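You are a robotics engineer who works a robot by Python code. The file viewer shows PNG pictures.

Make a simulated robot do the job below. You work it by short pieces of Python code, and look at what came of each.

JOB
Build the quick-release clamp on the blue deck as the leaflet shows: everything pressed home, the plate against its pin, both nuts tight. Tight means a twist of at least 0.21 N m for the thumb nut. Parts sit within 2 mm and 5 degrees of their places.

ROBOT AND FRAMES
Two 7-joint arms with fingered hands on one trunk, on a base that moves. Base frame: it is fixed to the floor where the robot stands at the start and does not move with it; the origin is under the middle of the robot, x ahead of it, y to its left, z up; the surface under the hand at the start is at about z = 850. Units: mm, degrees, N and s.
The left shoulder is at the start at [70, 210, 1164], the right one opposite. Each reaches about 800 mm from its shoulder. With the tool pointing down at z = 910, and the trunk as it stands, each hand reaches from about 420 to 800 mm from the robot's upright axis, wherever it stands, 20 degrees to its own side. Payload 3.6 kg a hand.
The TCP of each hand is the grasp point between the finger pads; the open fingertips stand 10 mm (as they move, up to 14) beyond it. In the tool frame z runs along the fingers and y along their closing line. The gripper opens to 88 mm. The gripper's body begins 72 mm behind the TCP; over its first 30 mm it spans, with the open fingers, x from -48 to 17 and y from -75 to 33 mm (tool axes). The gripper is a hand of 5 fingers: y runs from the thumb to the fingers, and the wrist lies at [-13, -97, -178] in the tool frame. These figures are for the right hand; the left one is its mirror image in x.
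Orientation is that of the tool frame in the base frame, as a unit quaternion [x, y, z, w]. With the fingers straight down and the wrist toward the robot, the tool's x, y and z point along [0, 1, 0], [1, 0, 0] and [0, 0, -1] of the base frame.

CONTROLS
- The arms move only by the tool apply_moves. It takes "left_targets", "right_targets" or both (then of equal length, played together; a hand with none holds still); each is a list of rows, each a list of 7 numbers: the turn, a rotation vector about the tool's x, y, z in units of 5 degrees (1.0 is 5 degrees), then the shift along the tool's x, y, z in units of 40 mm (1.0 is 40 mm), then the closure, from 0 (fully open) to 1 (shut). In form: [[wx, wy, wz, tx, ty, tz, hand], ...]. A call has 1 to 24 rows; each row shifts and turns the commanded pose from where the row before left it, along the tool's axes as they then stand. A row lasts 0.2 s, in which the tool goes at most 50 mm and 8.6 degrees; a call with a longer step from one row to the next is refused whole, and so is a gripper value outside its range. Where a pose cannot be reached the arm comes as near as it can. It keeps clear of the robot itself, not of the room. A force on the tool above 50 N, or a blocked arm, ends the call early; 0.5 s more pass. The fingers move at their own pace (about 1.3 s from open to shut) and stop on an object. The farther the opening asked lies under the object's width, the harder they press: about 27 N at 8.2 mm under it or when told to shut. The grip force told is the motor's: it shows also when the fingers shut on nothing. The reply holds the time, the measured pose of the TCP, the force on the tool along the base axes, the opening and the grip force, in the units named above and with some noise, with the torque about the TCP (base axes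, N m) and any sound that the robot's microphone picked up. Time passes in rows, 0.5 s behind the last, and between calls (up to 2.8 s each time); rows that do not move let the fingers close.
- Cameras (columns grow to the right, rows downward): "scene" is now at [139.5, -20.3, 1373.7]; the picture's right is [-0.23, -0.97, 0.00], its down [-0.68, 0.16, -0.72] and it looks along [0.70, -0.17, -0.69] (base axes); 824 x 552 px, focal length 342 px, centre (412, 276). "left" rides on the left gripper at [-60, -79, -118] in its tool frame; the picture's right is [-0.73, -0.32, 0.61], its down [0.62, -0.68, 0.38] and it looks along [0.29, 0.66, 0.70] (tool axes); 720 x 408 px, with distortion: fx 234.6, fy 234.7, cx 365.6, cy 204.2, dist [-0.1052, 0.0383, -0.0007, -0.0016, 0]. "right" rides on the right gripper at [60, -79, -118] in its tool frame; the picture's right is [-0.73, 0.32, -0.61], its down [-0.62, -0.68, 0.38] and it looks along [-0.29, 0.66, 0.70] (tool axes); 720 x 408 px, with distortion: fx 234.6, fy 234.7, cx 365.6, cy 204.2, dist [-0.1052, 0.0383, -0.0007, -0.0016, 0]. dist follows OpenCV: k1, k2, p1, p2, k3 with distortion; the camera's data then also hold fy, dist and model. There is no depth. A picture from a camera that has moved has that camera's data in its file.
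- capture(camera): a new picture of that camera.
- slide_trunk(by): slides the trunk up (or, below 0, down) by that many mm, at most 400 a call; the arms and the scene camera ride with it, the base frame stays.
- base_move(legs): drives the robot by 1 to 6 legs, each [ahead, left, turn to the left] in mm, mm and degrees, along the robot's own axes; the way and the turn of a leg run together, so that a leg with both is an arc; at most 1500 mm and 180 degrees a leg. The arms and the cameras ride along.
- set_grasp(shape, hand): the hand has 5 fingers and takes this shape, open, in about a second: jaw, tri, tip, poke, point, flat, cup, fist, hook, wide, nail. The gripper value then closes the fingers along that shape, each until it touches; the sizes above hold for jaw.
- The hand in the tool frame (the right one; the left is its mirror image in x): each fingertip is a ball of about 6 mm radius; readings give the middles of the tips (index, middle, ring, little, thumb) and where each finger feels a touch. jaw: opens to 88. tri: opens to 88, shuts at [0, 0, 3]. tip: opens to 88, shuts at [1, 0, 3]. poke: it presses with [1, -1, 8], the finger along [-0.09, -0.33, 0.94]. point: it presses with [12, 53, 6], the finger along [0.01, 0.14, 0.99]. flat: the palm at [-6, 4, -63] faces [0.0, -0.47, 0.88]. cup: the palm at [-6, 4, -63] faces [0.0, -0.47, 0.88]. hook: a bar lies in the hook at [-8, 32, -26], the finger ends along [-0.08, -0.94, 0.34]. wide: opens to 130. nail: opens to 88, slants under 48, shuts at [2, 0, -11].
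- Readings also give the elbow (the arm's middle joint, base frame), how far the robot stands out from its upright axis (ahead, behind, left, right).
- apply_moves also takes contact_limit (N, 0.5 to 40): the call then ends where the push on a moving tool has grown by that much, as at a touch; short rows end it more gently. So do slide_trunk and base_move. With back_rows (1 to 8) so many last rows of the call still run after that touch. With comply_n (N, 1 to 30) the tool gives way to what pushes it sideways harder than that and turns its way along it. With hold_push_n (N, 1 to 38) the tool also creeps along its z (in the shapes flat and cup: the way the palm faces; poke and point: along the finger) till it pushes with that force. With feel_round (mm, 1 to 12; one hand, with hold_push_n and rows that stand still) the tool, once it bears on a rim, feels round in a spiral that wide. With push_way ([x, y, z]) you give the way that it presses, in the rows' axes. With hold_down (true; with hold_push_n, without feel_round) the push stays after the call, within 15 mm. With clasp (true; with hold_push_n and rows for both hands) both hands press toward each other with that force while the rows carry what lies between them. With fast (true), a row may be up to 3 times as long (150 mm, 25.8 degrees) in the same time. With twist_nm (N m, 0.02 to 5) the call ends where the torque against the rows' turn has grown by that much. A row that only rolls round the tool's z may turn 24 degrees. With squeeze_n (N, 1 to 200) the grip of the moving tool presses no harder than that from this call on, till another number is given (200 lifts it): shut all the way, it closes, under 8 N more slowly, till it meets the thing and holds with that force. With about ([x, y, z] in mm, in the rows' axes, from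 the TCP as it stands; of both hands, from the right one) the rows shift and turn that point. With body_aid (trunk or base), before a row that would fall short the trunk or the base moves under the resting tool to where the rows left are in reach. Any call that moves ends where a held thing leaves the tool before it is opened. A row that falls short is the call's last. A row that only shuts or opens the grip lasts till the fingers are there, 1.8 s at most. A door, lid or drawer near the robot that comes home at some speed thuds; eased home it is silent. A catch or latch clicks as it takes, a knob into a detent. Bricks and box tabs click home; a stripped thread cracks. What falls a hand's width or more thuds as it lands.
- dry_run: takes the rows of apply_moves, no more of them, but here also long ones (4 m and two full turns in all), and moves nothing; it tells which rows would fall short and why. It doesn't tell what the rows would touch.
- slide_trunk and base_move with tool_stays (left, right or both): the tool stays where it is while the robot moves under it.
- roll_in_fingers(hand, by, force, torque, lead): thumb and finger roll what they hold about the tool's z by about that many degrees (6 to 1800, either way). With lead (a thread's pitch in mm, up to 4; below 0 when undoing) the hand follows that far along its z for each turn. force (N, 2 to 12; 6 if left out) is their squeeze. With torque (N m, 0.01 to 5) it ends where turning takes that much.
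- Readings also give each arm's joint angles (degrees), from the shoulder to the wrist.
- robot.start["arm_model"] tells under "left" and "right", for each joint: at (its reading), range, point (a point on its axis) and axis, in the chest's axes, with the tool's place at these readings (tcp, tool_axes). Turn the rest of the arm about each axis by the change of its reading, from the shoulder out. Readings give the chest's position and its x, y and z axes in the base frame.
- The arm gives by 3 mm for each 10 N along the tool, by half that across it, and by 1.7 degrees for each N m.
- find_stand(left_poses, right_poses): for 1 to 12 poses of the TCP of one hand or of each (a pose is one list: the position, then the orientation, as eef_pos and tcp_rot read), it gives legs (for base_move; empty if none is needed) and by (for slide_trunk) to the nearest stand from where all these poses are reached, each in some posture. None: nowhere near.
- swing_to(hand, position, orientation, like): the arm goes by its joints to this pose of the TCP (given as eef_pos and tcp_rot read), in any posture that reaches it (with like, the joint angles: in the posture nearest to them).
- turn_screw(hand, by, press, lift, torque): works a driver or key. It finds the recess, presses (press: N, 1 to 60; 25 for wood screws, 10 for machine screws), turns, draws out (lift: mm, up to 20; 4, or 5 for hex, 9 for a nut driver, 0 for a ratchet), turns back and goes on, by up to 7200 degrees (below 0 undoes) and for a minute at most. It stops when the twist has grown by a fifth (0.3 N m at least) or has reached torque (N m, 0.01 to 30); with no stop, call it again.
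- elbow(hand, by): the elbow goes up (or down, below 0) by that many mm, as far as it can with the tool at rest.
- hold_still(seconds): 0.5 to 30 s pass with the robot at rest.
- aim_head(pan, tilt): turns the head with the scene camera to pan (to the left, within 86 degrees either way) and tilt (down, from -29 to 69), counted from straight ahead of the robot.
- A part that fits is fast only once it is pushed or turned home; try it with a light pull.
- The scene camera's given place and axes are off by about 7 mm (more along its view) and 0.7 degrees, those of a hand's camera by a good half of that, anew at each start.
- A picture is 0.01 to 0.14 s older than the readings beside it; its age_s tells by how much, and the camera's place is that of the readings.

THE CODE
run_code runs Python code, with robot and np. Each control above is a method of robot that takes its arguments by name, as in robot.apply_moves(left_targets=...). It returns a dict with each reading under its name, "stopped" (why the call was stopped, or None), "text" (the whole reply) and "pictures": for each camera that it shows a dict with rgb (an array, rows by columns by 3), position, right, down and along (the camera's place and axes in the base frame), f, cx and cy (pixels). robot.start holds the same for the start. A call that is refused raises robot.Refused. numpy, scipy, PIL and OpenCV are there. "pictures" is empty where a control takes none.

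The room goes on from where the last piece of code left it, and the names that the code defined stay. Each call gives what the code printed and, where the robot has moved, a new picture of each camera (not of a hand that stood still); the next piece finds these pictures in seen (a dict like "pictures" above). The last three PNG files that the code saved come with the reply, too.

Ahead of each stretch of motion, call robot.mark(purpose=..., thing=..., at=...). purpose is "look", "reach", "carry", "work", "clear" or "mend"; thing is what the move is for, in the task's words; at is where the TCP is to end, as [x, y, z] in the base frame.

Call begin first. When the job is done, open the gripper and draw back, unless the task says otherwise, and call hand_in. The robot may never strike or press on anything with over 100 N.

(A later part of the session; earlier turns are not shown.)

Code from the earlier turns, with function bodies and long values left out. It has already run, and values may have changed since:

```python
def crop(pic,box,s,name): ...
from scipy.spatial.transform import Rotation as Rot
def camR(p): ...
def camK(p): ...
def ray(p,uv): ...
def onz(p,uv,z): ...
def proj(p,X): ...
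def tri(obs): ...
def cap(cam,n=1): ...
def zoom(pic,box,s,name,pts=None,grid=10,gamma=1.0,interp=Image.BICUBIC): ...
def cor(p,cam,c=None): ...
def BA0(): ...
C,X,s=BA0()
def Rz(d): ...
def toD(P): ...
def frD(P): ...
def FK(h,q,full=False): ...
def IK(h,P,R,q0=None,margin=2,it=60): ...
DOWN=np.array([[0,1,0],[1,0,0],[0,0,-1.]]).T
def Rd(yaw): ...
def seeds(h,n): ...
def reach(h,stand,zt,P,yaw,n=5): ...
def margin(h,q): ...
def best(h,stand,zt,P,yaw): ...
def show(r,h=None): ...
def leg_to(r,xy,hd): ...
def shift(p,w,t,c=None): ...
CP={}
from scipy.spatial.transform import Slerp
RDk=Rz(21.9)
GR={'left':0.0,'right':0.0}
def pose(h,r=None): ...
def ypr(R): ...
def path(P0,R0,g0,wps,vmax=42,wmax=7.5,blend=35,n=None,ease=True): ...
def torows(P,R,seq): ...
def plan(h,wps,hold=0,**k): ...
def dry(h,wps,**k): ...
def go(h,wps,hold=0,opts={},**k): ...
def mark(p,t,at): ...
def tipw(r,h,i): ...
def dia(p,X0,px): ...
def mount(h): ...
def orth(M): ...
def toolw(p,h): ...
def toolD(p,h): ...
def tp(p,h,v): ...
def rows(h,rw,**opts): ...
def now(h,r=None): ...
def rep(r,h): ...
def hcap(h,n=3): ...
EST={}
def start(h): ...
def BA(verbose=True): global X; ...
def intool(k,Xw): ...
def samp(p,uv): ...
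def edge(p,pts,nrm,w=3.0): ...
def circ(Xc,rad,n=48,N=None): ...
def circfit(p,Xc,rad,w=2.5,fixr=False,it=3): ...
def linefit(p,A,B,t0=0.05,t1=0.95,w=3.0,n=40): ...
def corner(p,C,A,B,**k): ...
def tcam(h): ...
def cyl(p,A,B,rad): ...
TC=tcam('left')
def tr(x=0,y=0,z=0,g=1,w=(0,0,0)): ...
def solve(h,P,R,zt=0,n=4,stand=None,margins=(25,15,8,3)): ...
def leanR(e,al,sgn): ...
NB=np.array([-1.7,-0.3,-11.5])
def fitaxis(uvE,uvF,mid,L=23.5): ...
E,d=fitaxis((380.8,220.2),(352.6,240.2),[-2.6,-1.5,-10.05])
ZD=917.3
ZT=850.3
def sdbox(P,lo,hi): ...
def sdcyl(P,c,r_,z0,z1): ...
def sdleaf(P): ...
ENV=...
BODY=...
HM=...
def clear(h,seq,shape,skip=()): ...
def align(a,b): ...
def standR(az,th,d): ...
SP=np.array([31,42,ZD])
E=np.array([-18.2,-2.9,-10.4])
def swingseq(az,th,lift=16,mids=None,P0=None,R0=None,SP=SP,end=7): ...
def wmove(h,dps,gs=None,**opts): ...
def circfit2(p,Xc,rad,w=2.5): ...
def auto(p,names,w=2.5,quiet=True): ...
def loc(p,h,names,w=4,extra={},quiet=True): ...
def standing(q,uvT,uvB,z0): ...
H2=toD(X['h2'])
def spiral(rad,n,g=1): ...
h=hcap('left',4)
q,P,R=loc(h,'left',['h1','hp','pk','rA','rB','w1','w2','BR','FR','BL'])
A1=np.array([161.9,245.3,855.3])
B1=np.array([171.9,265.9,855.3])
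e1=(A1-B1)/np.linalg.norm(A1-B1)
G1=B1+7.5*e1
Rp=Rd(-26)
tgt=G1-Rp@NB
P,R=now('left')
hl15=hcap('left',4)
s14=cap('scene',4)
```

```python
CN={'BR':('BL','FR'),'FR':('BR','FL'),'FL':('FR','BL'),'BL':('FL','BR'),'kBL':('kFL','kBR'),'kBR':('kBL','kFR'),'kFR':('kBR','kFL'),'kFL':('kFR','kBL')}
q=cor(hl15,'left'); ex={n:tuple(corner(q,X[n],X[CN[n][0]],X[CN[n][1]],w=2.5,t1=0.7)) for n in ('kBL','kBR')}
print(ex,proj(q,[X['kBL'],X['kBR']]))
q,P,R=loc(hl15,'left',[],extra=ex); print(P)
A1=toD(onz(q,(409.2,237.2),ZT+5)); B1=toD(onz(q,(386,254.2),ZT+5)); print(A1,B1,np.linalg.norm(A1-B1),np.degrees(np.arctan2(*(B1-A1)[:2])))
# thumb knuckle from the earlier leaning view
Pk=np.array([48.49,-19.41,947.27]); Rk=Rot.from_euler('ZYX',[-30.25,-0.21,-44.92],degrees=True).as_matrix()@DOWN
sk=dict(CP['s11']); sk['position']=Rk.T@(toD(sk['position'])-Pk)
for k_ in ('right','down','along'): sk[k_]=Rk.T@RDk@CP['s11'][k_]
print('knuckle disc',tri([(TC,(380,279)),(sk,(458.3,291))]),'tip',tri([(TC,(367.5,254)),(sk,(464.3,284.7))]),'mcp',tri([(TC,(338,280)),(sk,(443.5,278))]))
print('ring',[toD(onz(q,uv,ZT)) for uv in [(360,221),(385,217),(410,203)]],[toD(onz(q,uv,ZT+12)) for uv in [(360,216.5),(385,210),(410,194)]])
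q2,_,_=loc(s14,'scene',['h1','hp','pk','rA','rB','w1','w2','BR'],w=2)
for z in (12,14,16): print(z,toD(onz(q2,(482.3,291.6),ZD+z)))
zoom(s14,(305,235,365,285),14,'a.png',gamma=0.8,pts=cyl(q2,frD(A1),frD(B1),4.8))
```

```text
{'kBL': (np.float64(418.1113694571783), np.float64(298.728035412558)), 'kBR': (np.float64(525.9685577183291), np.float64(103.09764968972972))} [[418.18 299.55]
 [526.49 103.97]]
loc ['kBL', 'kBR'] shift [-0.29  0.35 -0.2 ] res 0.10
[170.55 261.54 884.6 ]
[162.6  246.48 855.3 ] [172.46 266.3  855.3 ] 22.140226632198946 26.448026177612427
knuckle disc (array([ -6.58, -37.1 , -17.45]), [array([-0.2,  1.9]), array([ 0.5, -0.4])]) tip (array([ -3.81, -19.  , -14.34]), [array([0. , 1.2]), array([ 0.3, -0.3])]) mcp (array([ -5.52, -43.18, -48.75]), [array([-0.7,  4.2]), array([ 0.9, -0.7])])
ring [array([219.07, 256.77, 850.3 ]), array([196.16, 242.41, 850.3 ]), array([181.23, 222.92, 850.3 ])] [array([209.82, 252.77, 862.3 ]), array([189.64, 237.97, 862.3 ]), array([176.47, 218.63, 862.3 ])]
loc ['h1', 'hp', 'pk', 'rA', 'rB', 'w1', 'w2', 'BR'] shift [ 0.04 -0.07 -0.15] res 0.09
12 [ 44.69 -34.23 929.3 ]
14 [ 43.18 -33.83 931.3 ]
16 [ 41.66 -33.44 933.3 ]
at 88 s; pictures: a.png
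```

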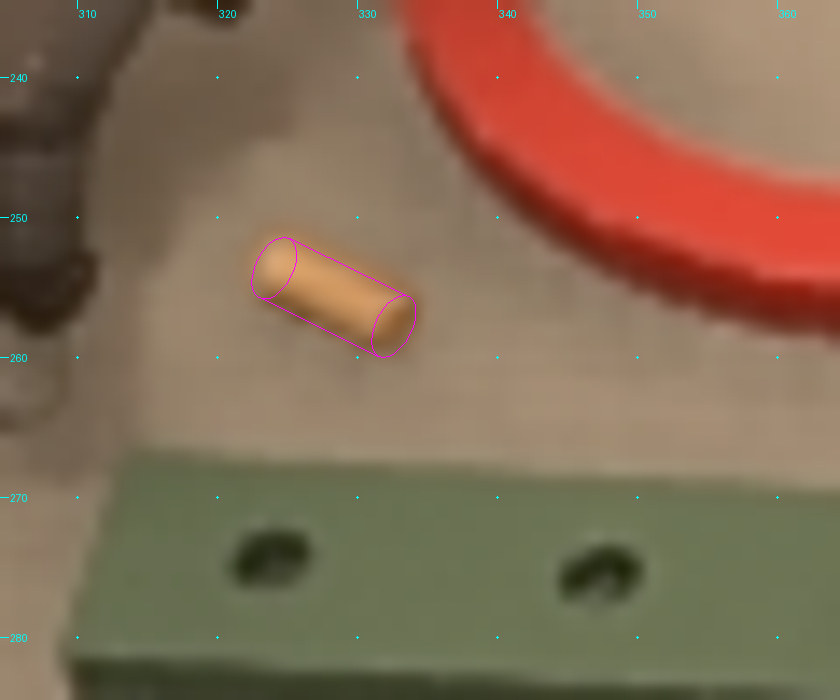

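```python
e1=(A1-B1)/np.linalg.norm(A1-B1); G1=B1+6.8*e1; Rp=Rd(-29)
tgt=G1-Rp@np.array([-1.9,-1.2,0]); tgt[2]=861
mark('mend','dowel',[tgt[0],tgt[1],845.5])
EST['left']=(P,R)
r=go('left',[(tgt+[0,0,16],Rp,0.8),(tgt,Rp,0.815)],vmax=3.2,blend=2,hold=2); print(r['left_fingertips'],tgt)
h=hcap('left',4); q=cor(h,'left'); ex={n:tuple(corner(q,X[n],X[CN[n][0]],X[CN[n][1]],w=2.5,t1=0.7)) for n in ('kBR','kFR')}
q,P,R=loc(h,'left',[],extra=ex); print(P,'G in tool',R.T@(G1-P))
zoom(h,(320,180,440,310),8,'a.png',gamma=0.8,pts=cyl(q,frD(A1),frD(B1),4.8))
s=cap('scene',3); zoom(s,(290,225,360,285),14,'b.png',gamma=0.7)
```

```text
[left] t=90.6 P [171.85 260.94 861.62] ypr [-28.84  -0.07   0.1 ] (± [-0.06 -0.77  0.78] ) F [0.02 0.22 0.2 ] T [-0.01  0.04  0.03] gap 17.6 gf 0.1 q [  99   72 -123  105   65  -31   33] tips [-2.1, 14.2, -10.3] [-2.0, -14.8, -11.8]
   left_mean force : [-0.05, 0.27, 0.07]
   right_mean force : [-0.18, 0.0, -0.23]
   left joints allow a turn about the tool's z of : [0.0, -130.0]
[[-2.1, 14.2, -10.3], [7.5, -3.0, -40.4], [21.1, -6.1, -45.9], [30.2, -6.5, -52.3], [-2.0, -14.8, -11.8]] [171.4  261.29 861.  ]
loc ['kBR', 'kFR'] shift [ 0.62 -0.03 -0.58] res 0.22
[172.47 260.95 861.04] G in tool [-2.12 -2.31  5.73]
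at 91 s; pictures: scene, left, a.png, b.png
```

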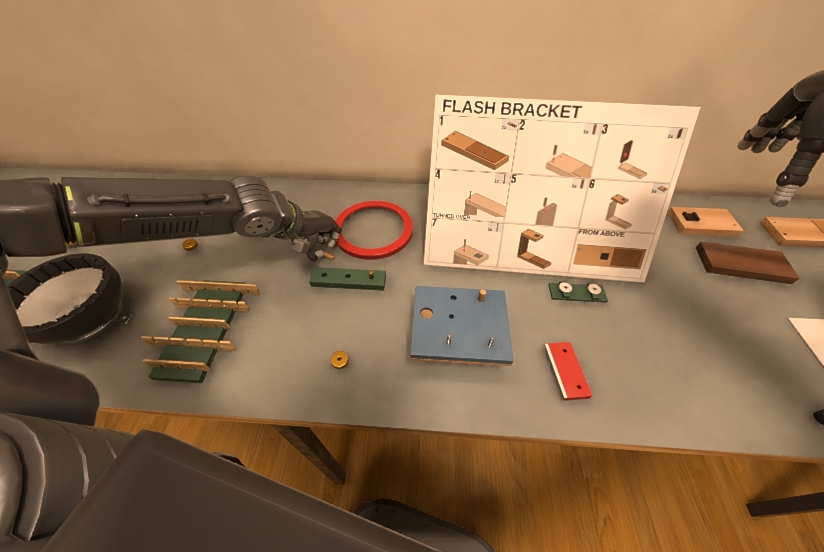

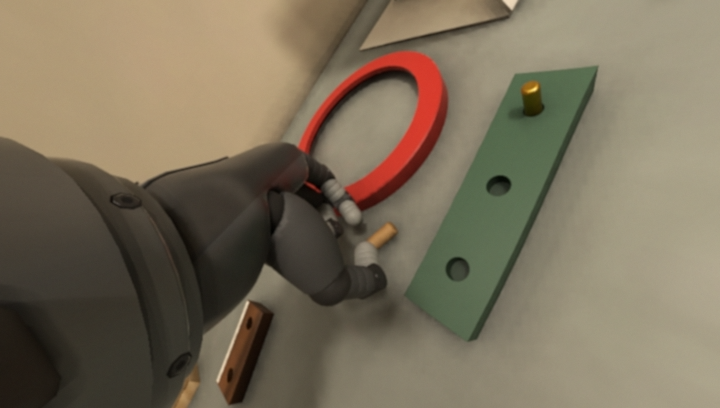

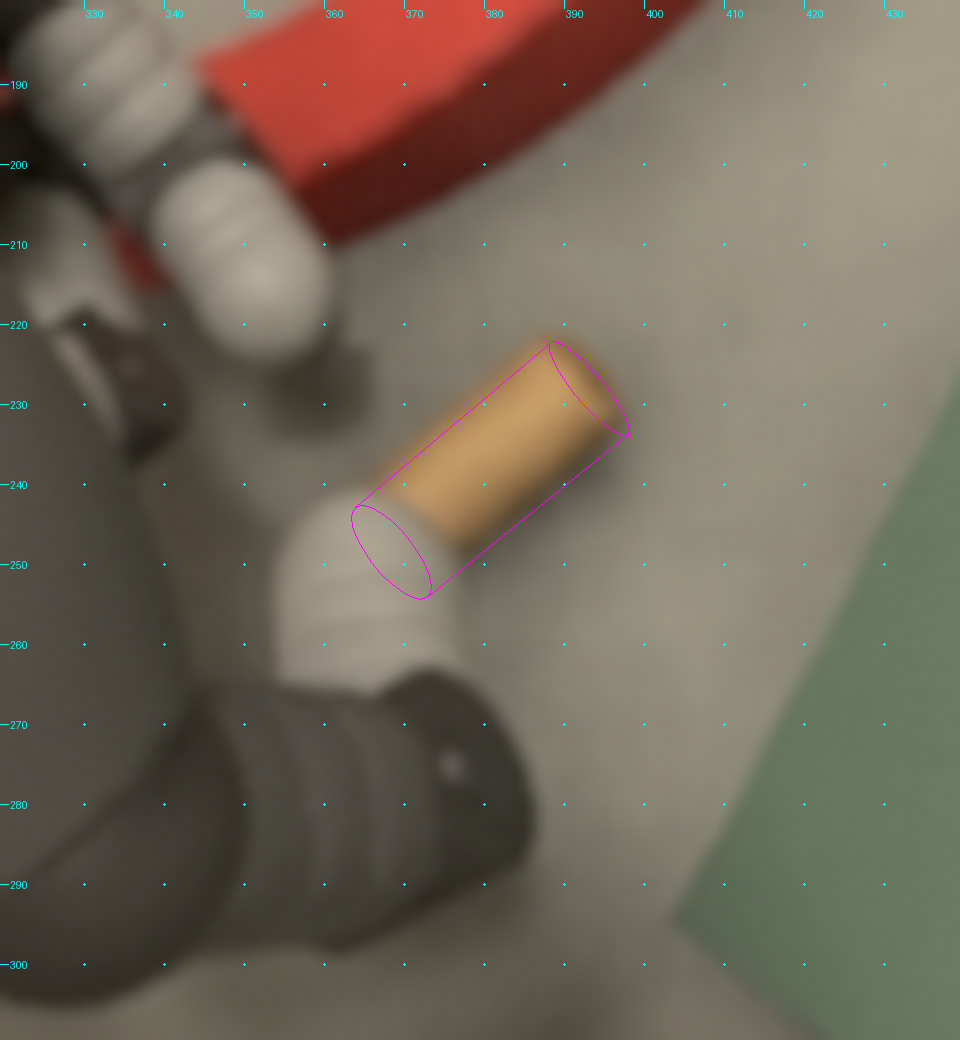

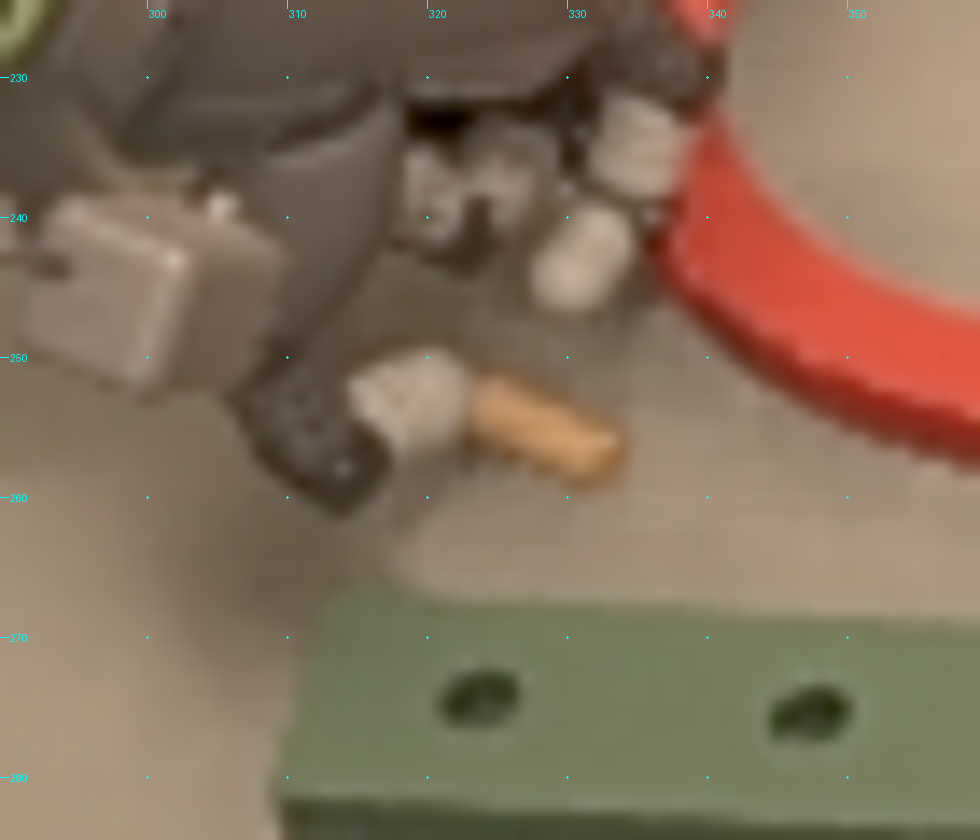

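```python
r=rows('left',[tr(y=-0.6,z=3,g=.815),tr(z=4,g=.815),tr(z=3.5,g=.815),tr(z=2.5,g=.815),tr(z=1.5,g=.815),tr(z=1.2,g=.815),tr(z=1,g=.815)],contact_limit=2.5)
h=hcap('left',3); zoom(h,(320,180,440,310),7,'a.png',gamma=0.8)
```

```text
[left] t=92.6 P [171.52 260.82 845.81] ypr [-28.82  -0.19   0.09] (± [-0.9  -0.69  1.09] ) F [ 0.26 -0.11  1.9 ] T [-0.02  0.    0.02] gap 16.4 gf 0.1 q [  96   72 -123  104   62  -29   35] tips [-1.4, 13.5, -10.4] [-2.0, -14.8, -11.8]
   left_touch : [[-5.1, 10.4, -3.9], None, None, None, None]
   left joints allow a turn about the tool's z of : [0.0, -130.0]
at 93 s; pictures: scene, left, a.png
```

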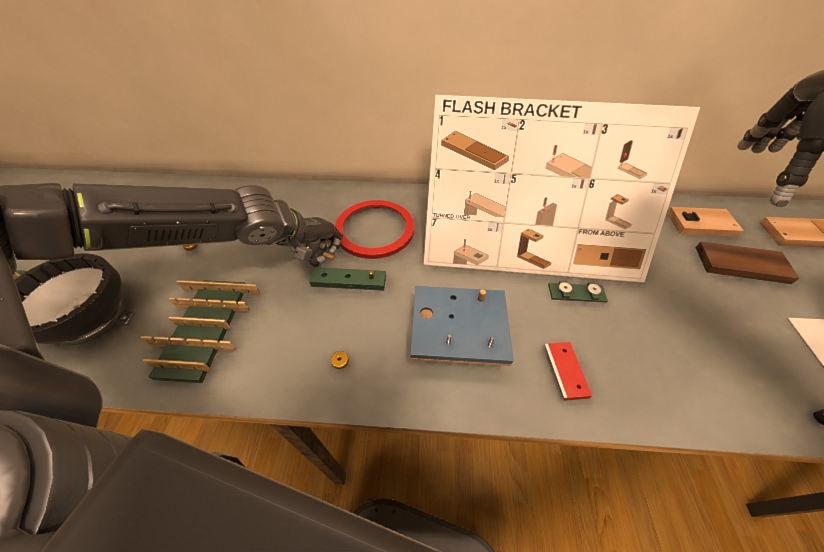

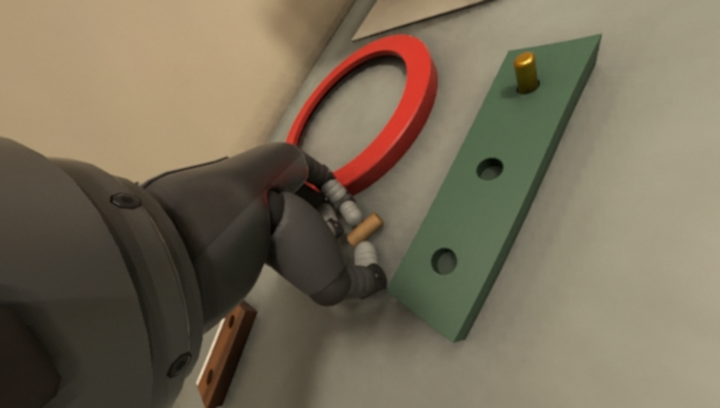

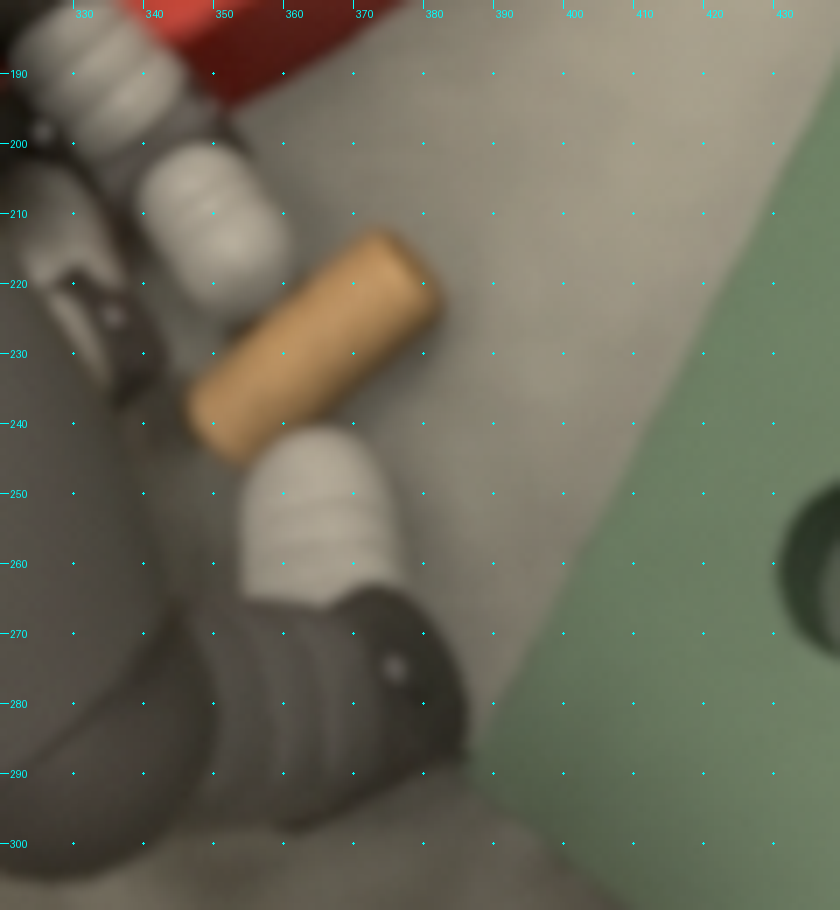

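```python
r=rows('left',[tr(g=1),tr(g=1)],hold_push_n=3.5,squeeze_n=5)
mark('mend','dowel',[171.5,260.8,853])
r=rows('left',[tr(z=-3),tr(z=-5)])
hl16=hcap('left'); zoom(hl16,(335,200,400,260),12,'a.png',gamma=0.7,pts=cyl(TC,E,E-22.5*d,4.8))
```

```text
[left] t=94.6 P [171.3  260.22 844.95] ypr [-28.83  -0.32   0.07] (± [-0.29 -0.25  0.55] ) F [0.22 0.52 4.8 ] T [-0.03 -0.03  0.  ] gap 6.1 gf 4.8 q [  96   71 -123  103   62  -29   36] tips [-3.2, 6.9, -12.0] [-1.9, -10.9, -11.8]
   left_mean force : [0.87, 0.69, 5.01]
   left_touch : [[-4.1, 5.2, -7.3], None, None, None, [-2.2, -7.6, -10.6]]
   right_mean force : [-0.07, 0.03, 0.05]
   left joints allow a turn about the tool's z of : [0.0, -130.0]
[left] t=95.5 P [169.96 260.54 851.02] ypr [-28.82  -0.19   0.03] (± [-0.09 -0.71  0.08] ) F [-0.65 -0.26  0.1 ] T [ 0.01 -0.02 -0.03] gap 5.3 gf 4.5 q [  97   72 -123  104   63  -30   34] tips [-2.8, 6.6, -10.0] [-1.9, -10.9, -11.8]
   left_touch : [[-3.5, 2.6, -8.5], None, None, None, [-2.3, -6.4, -11.4]]
   left joints allow a turn about the tool's z of : [0.0, -130.0]
at 96 s; pictures: scene, left, a.png
```

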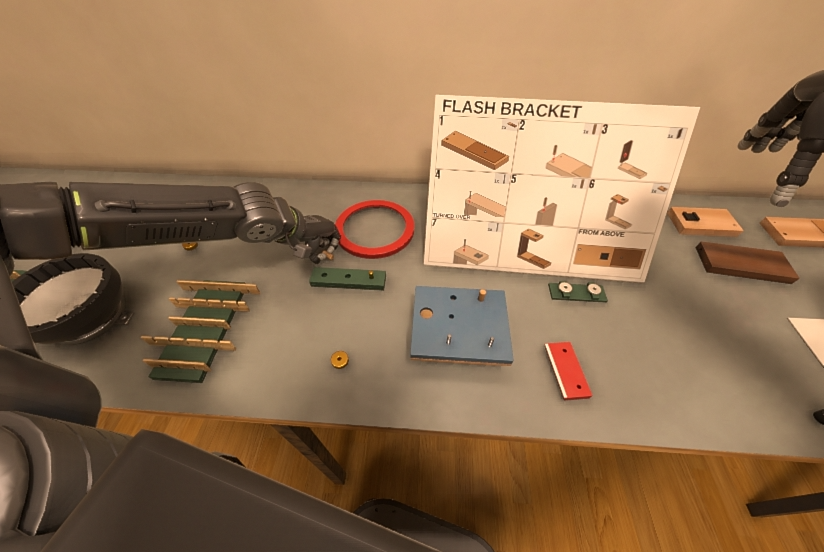

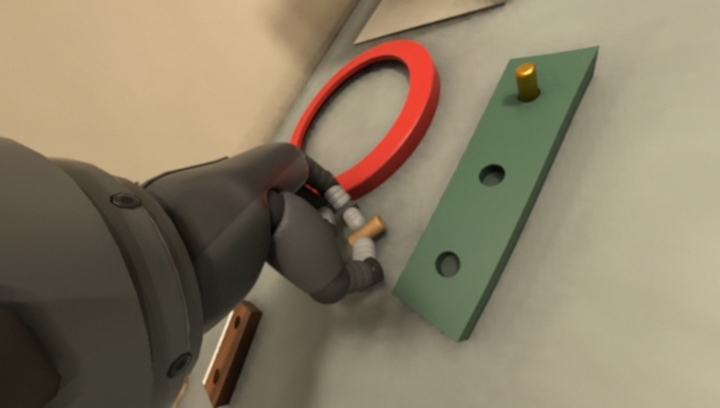

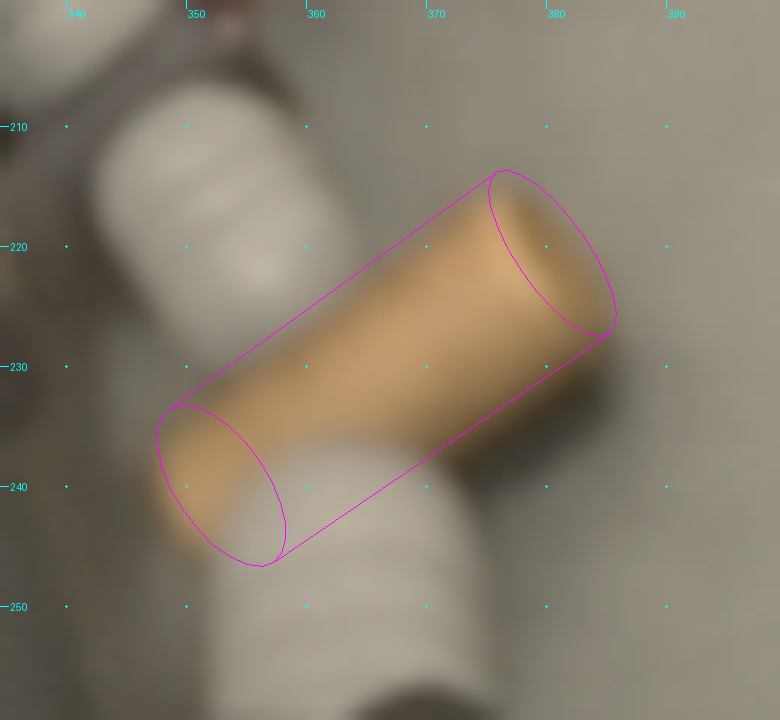

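```python
E=np.array([-17.4,-3.9,-10.3]); P0_,R0_=now('left'); pin=np.array([-2.6,-1.9,-10.])
R1=standR(-55,81,d); G0=P0_+R0_@pin; G1_=SP+[0,0,6]-R1@(E-pin)
sl=Slerp([0,1],Rot.from_matrix([R0_,R1]))
s=path(G0,R0_,1,[(G0+[0,0,35],None,1),([140,200,950],sl(0.3).as_matrix(),1),(G1_+[5,15,28],sl(0.8).as_matrix(),1),(G1_,R1,1)],vmax=24,wmax=7.6,blend=20)
seq=[(G-R@pin,R,g) for G,R,g in s]; seq+=[seq[-1]]; print(len(seq))
ENV['dow2']=lambda P:sdcyl(P,[39.5,-32.8],6,ZD,937)
clear('left',seq,'nail',skip=('ring',))
rw=torows(P0_,R0_,seq); dd=robot.dry_run(left_targets=rw[:24]); print(dd['text'])
```

```text
21
clearance {'table': (16.2, 19, (-63, -86, -126)), 'rack': (11.3, 0, (-1, -28, -15)), 'deck': (11.6, 19, (-1, -28, -15)), 's1': (18.1, 20, (-5, 42, -30))}
every row is in reach
left fingertips at the last pose, as now bent (base frame): [[862.0, 87.0, 940.0], [863.0, 125.0, 954.0], [867.0, 129.0, 968.0], [867.0, 133.0, 978.0], [879.0, 93.0, 939.0]]
at 96 s; pictures: scene
```

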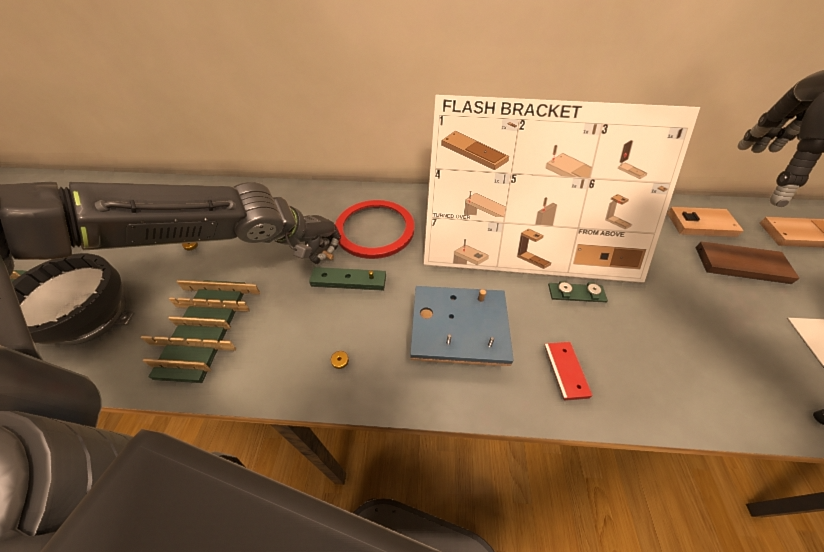

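```python
mark('mend','dowel',seq[-1][0])
r=rows('left',rw); print(seq[-1][0])
h=hcap('left',3); zoom(h,(330,195,420,275),9,'b.png',gamma=0.7,pts=cyl(TC,E,E-22*d,4.8))
P,R=now('left'); print('end',P+R@E)
```

```text
[left] t=100.9 P [ 36.97  31.65 939.92] ypr [-144.29   -5.68   82.65] (± [-0.36 -1.18  0.58] ) F [0.2 0.3 0.8] T [-0.02 -0.03  0.  ] gap 3.6 gf 5.2 q [  5  45 -21 116 -58  46  24] tips [-3.4, 6.2, -9.9] [-1.9, -10.9, -11.8]
   left_touch : [[-2.5, 2.7, -9.6], None, None, None, [-1.9, -7.5, -10.2]]
   left joints allow a turn about the tool's z of : [110.0, -150.0]
[ 36.3   30.44 939.5 ]
end [ 31.58  43.09 923.68]
at 101 s; pictures: scene, left, b.png
```

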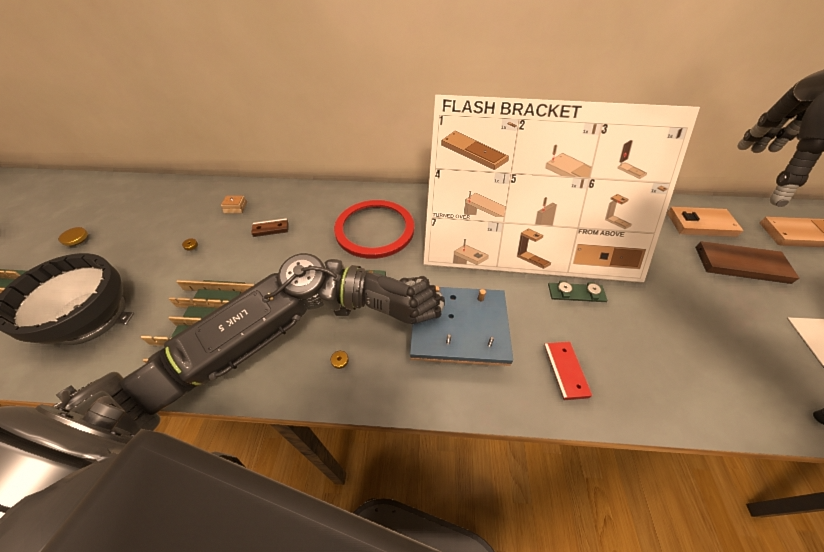

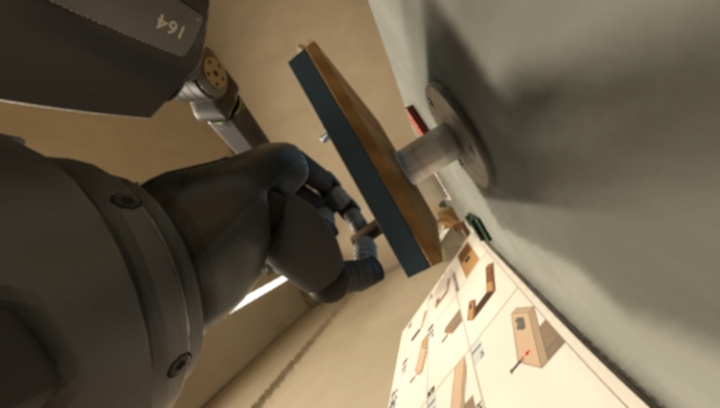

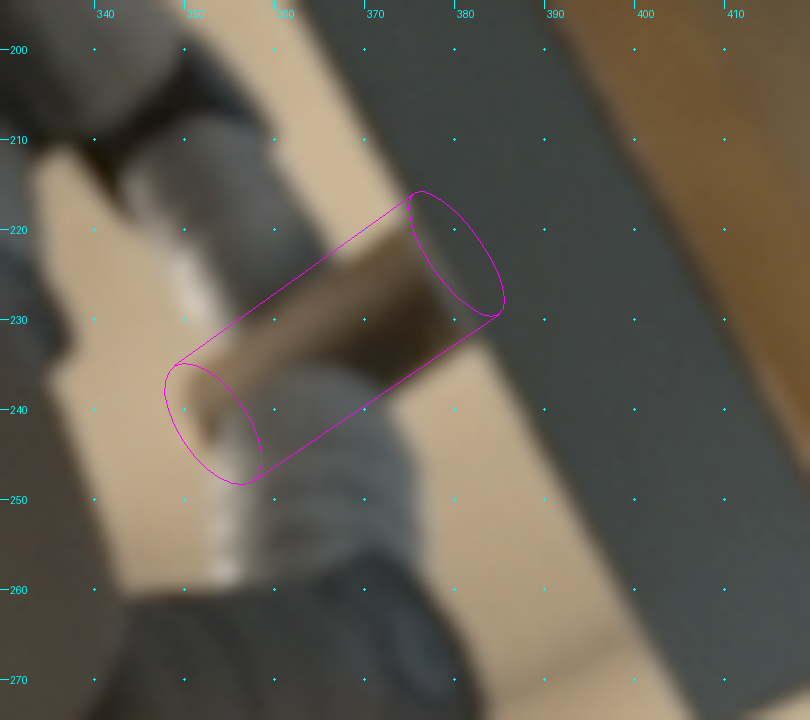

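```python
el=toD(r['left_elbow']); wr=P+R@np.array([13,-97,-178]); print(el,wr)
Q=el+np.linspace(0,1,15)[:,None]*(wr-el)
for n in ('table','slats','nut1'): print(n,ENV[n](Q).round())
s=cap('scene',3); zoom(s,(60,250,330,440),5,'a.png',gamma=0.7)
```

```text
[-198.71  432.73  941.5 ] [ 16.15 232.04 965.81]
table [107. 102.  98.  97.  98. 100. 102. 103. 105. 107. 109. 110. 112. 114. 116.]
slats [118. 106.  94.  84.  76.  71.  72.  78.  87.  98. 109. 121. 134. 147. 160.]
nut1 [282. 263. 245. 227. 209. 193. 177. 162. 149. 138. 129. 123. 119. 119. 122.]
at 101 s; pictures: a.png
```

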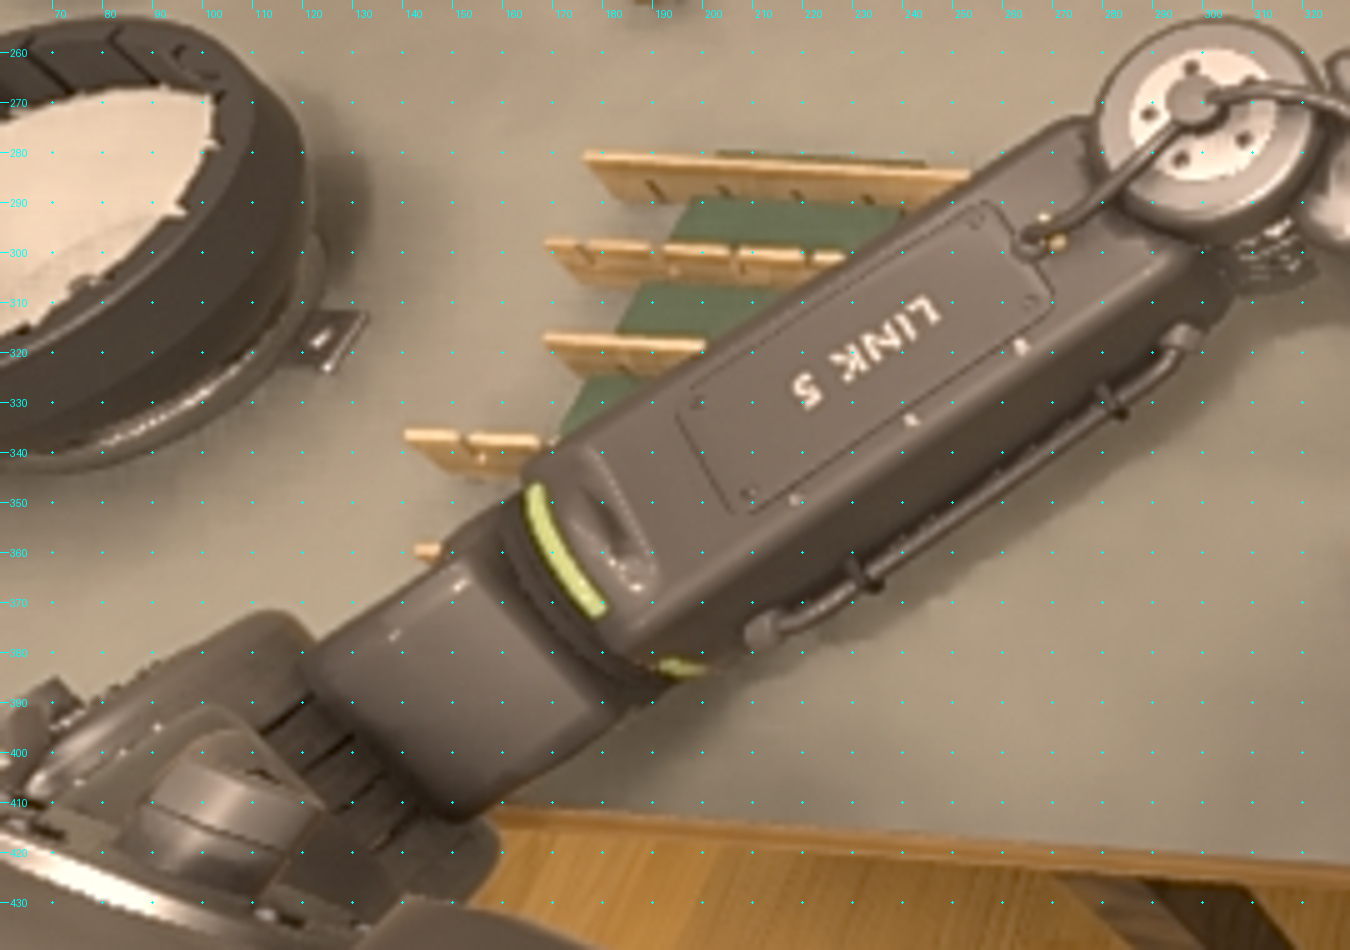

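```python
r=wmove('left',[[0,0,-z] for z in (2.2,3.8,4.9,5.7,6.4)],contact_limit=1.8)
P,R=now('left'); print('end',P+R@E)
r=rows('left',[tr(g=0.85),tr(g=0.74)])
h=hcap('left'); zoom(h,(330,195,420,275),9,'b.png',gamma=0.7)
```

```text
[left] t=102.7 P [ 37.06  31.67 934.93] ypr [-144.29   -5.66   82.64] (± [-0.05 -0.06  0.07] ) F [0.89 0.47 0.2 ] T [-0.01 -0.   -0.04] gap 3.6 gf 4.9 q [  5  44 -22 115 -58  46  23] tips [-3.4, 6.2, -9.9] [-1.9, -10.9, -11.8]
STOPPED: stopped in row 5 (left hand): the force on the tool changed by as much as was asked; the commanded pose now lies on the row's line, as far along as the tool got
   left_touch : [[-3.1, 3.0, -8.8], None, None, None, [-2.5, -7.2, -9.6]]
   left joints allow a turn about the tool's z of : [110.0, -150.0]
end [ 31.67  43.12 918.69]
[left] t=104.5 P [ 37.04  31.57 934.91] ypr [-144.29   -5.66   82.65] (± [-0.08 -0.09  0.09] ) F [ 0.39  0.91 -0.1 ] T [ 0.02  0.02 -0.01] gap 22.0 gf 0.1 q [  5  44 -22 115 -58  46  23] tips [-1.6, 17.8, -9.3] [-2.1, -17.7, -12.6]
   left_mean force : [0.13, 0.01, 0.3]
   right_mean force : [0.0, -0.1, 0.17]
   left joints allow a turn about the tool's z of : [110.0, -150.0]
at 105 s; pictures: scene, left, b.png
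```

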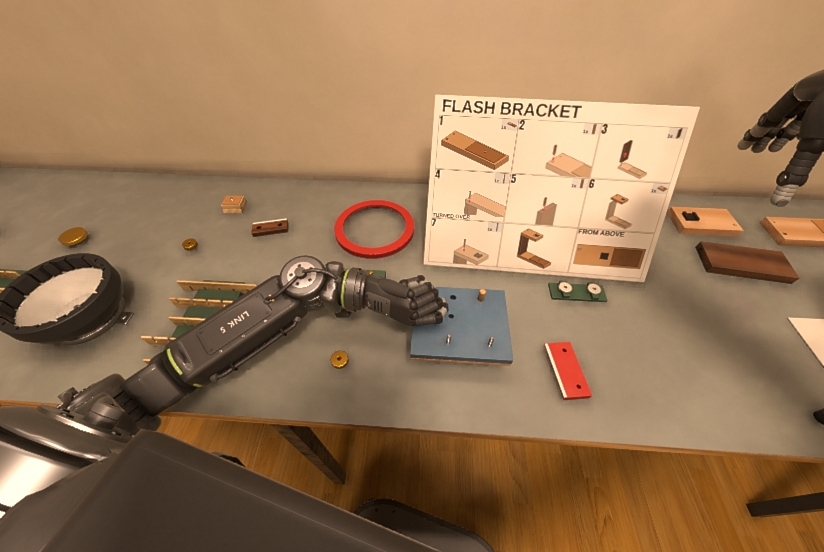

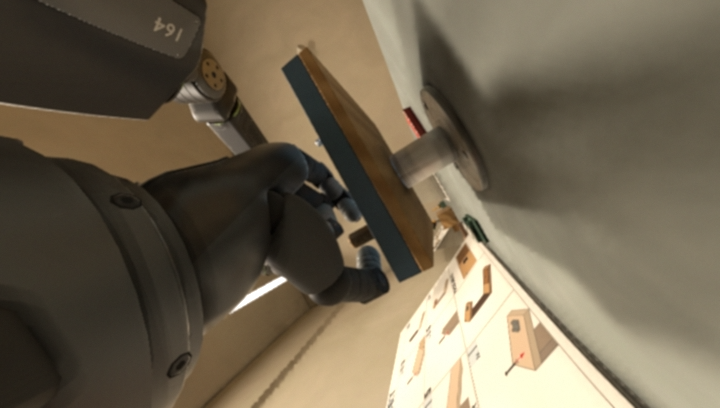

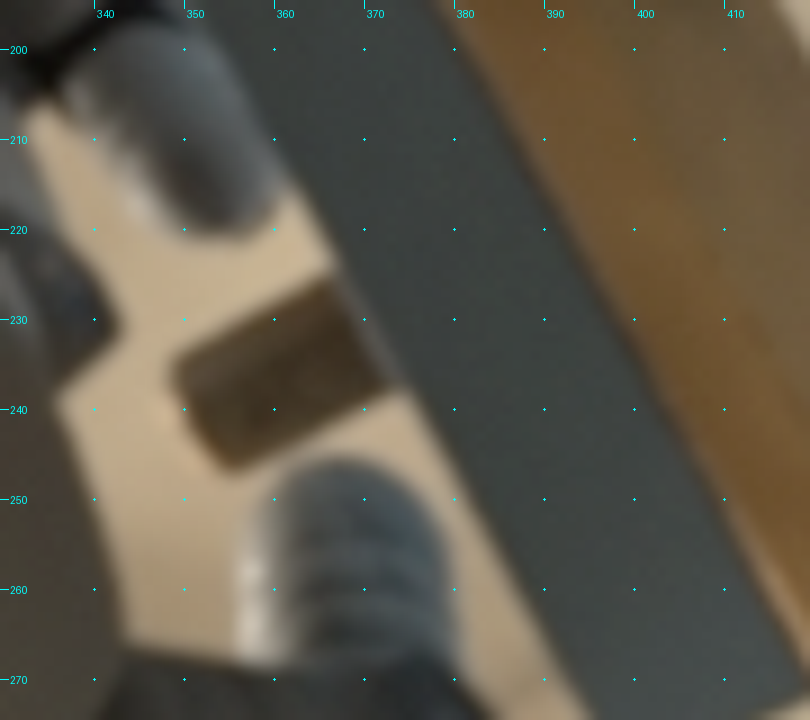

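```python
P,R=now('left'); Rt=Rd(-40); tgt=np.array([32,40,962])
mark('mend','dowel',tgt)
r=rows('left',torows(P,R,[(P+[0,0,6],R,0.72),(P+[0,0,19],R,0.66),(P+[0,0,33],R,0.55),(P+[0,0,38],R,0.5)]))
r=rep(robot.elbow(hand='left',by=170),'left'); print(toD(r['left_elbow']))
P,R=now('left')
seq=path(P,R,0.5,[(tgt+[0,0,6],Rt,0.1),(tgt,Rt,0)],vmax=20,wmax=8.2,blend=10); print(len(seq)); clear('left',seq,'nail')
rw=torows(P,R,seq); dd=robot.dry_run(left_targets=rw); print(dd['text'])
```

```text
[left] t=105.9 P [ 37.1   31.62 971.38] ypr [-144.19   -5.64   82.59] (± [-1.29 -0.5  -0.38] ) F [ 0.56 -0.31  0.5 ] T [-0.01 -0.02 -0.04] gap 42.9 gf 0.0 q [  8  48 -21 120 -59  43  30] tips [0.2, 27.1, -10.3] [0.2, -28.7, -10.6]
   left joints allow a turn about the tool's z of : [110.0, -150.0]
[left] t=108.0 P [ 36.37  31.6  972.22] ypr [-144.3    -5.58   82.64] (± [-0.64  0.24  0.28] ) F [ 0.5   0.09 -0.7 ] T [ 0.   -0.03 -0.02] gap 42.9 gf 0.0 q [  76   68 -107  120   22   28  -39] tips [0.2, 27.1, -10.3] [0.2, -28.7, -10.6]
[ -95.83  474.41 1123.2 ]
17
clearance {}
every row is in reach
left fingertips at the last pose, as now bent (base frame): [[883.0, 64.0, 973.0], [875.0, 94.0, 1003.0], [886.0, 103.0, 1010.0], [894.0, 109.0, 1015.0], [856.0, 114.0, 974.0]]
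at 108 s; pictures: scene, left
```

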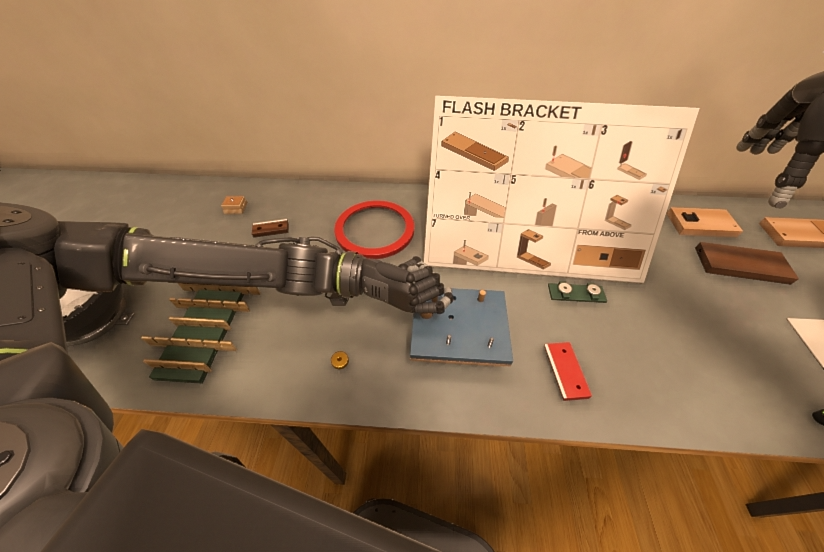

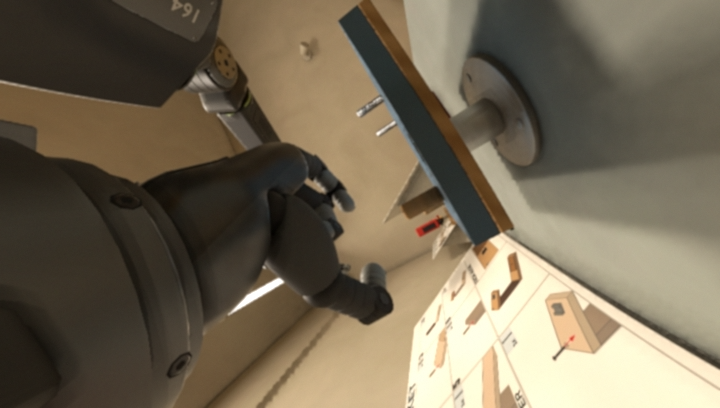

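```python
hside=hcap('left',4); qs=cor(hside,'left')
zoom(hside,(335,0,520,250),5,'a.png',gamma=0.7,pts=cyl(qs,X['h2'],X['h2']+[0,0,17],4.9)+cyl(qs,X['s1'],X['s1']-[0,0,20.4],3)+cyl(qs,X['s2'],X['s2']-[0,0,20.4],3)+[proj(qs,[X['BL']+t*(X['FL']-X['BL'])-[0,0,dz] for t in np.linspace(0,1,10)]) for dz in (0,12,20)])
r=rows('left',rw)
r=rep(robot.set_grasp(shape='tri',hand='left'),'left'); GR['left']=0; print(toD(r['left_elbow']))
hl17=hcap('left',4); q,P,R=loc(hl17,'left',['h1','hp','pk','rA','rB','w1','w2','BR','FL']); print(P)
zoom(hl17,(365,140,445,270),8,'b.png',gamma=0.8,pts=cyl(q,X['h2'],X['h2']+[0,0,17],4.9))
```

```text
[left] t=111.9 P [ 32.83  39.27 962.51] ypr [-39.92  -0.07   0.33] (± [-0.59  0.44  0.69] ) F [-0.13 -0.48  0.8 ] T [-0.   -0.02 -0.01] gap 83.7 gf 0.1 q [ 67  49 -70 133  50 -80  54] tips [0.1, 49.2, 2.2] [-0.5, -50.2, 1.0]
   left joints allow a turn about the tool's z of : [150.0, -140.0]
[left] t=112.8 P [ 32.87  39.15 962.38] ypr [-39.99  -0.08   0.34] (± [-0.59  0.47  0.62] ) F [ 0.46 -0.35 -0.2 ] T [ 0.03  0.01 -0.02] gap 80.0 gf 0.2 q [ 67  49 -70 133  50 -80  54] tips [-6.7, 49.9, 2.2] [-0.5, -50.2, 1.0]
[ -37.52  398.26 1087.8 ]
loc ['h1', 'hp', 'pk', 'rA', 'rB', 'w1', 'w2', 'BR', 'FL'] shift [-0.29  0.24  0.37] res 0.25
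[ 32.65  39.43 962.81]
at 116 s; pictures: scene, left, a.png, b.png
```

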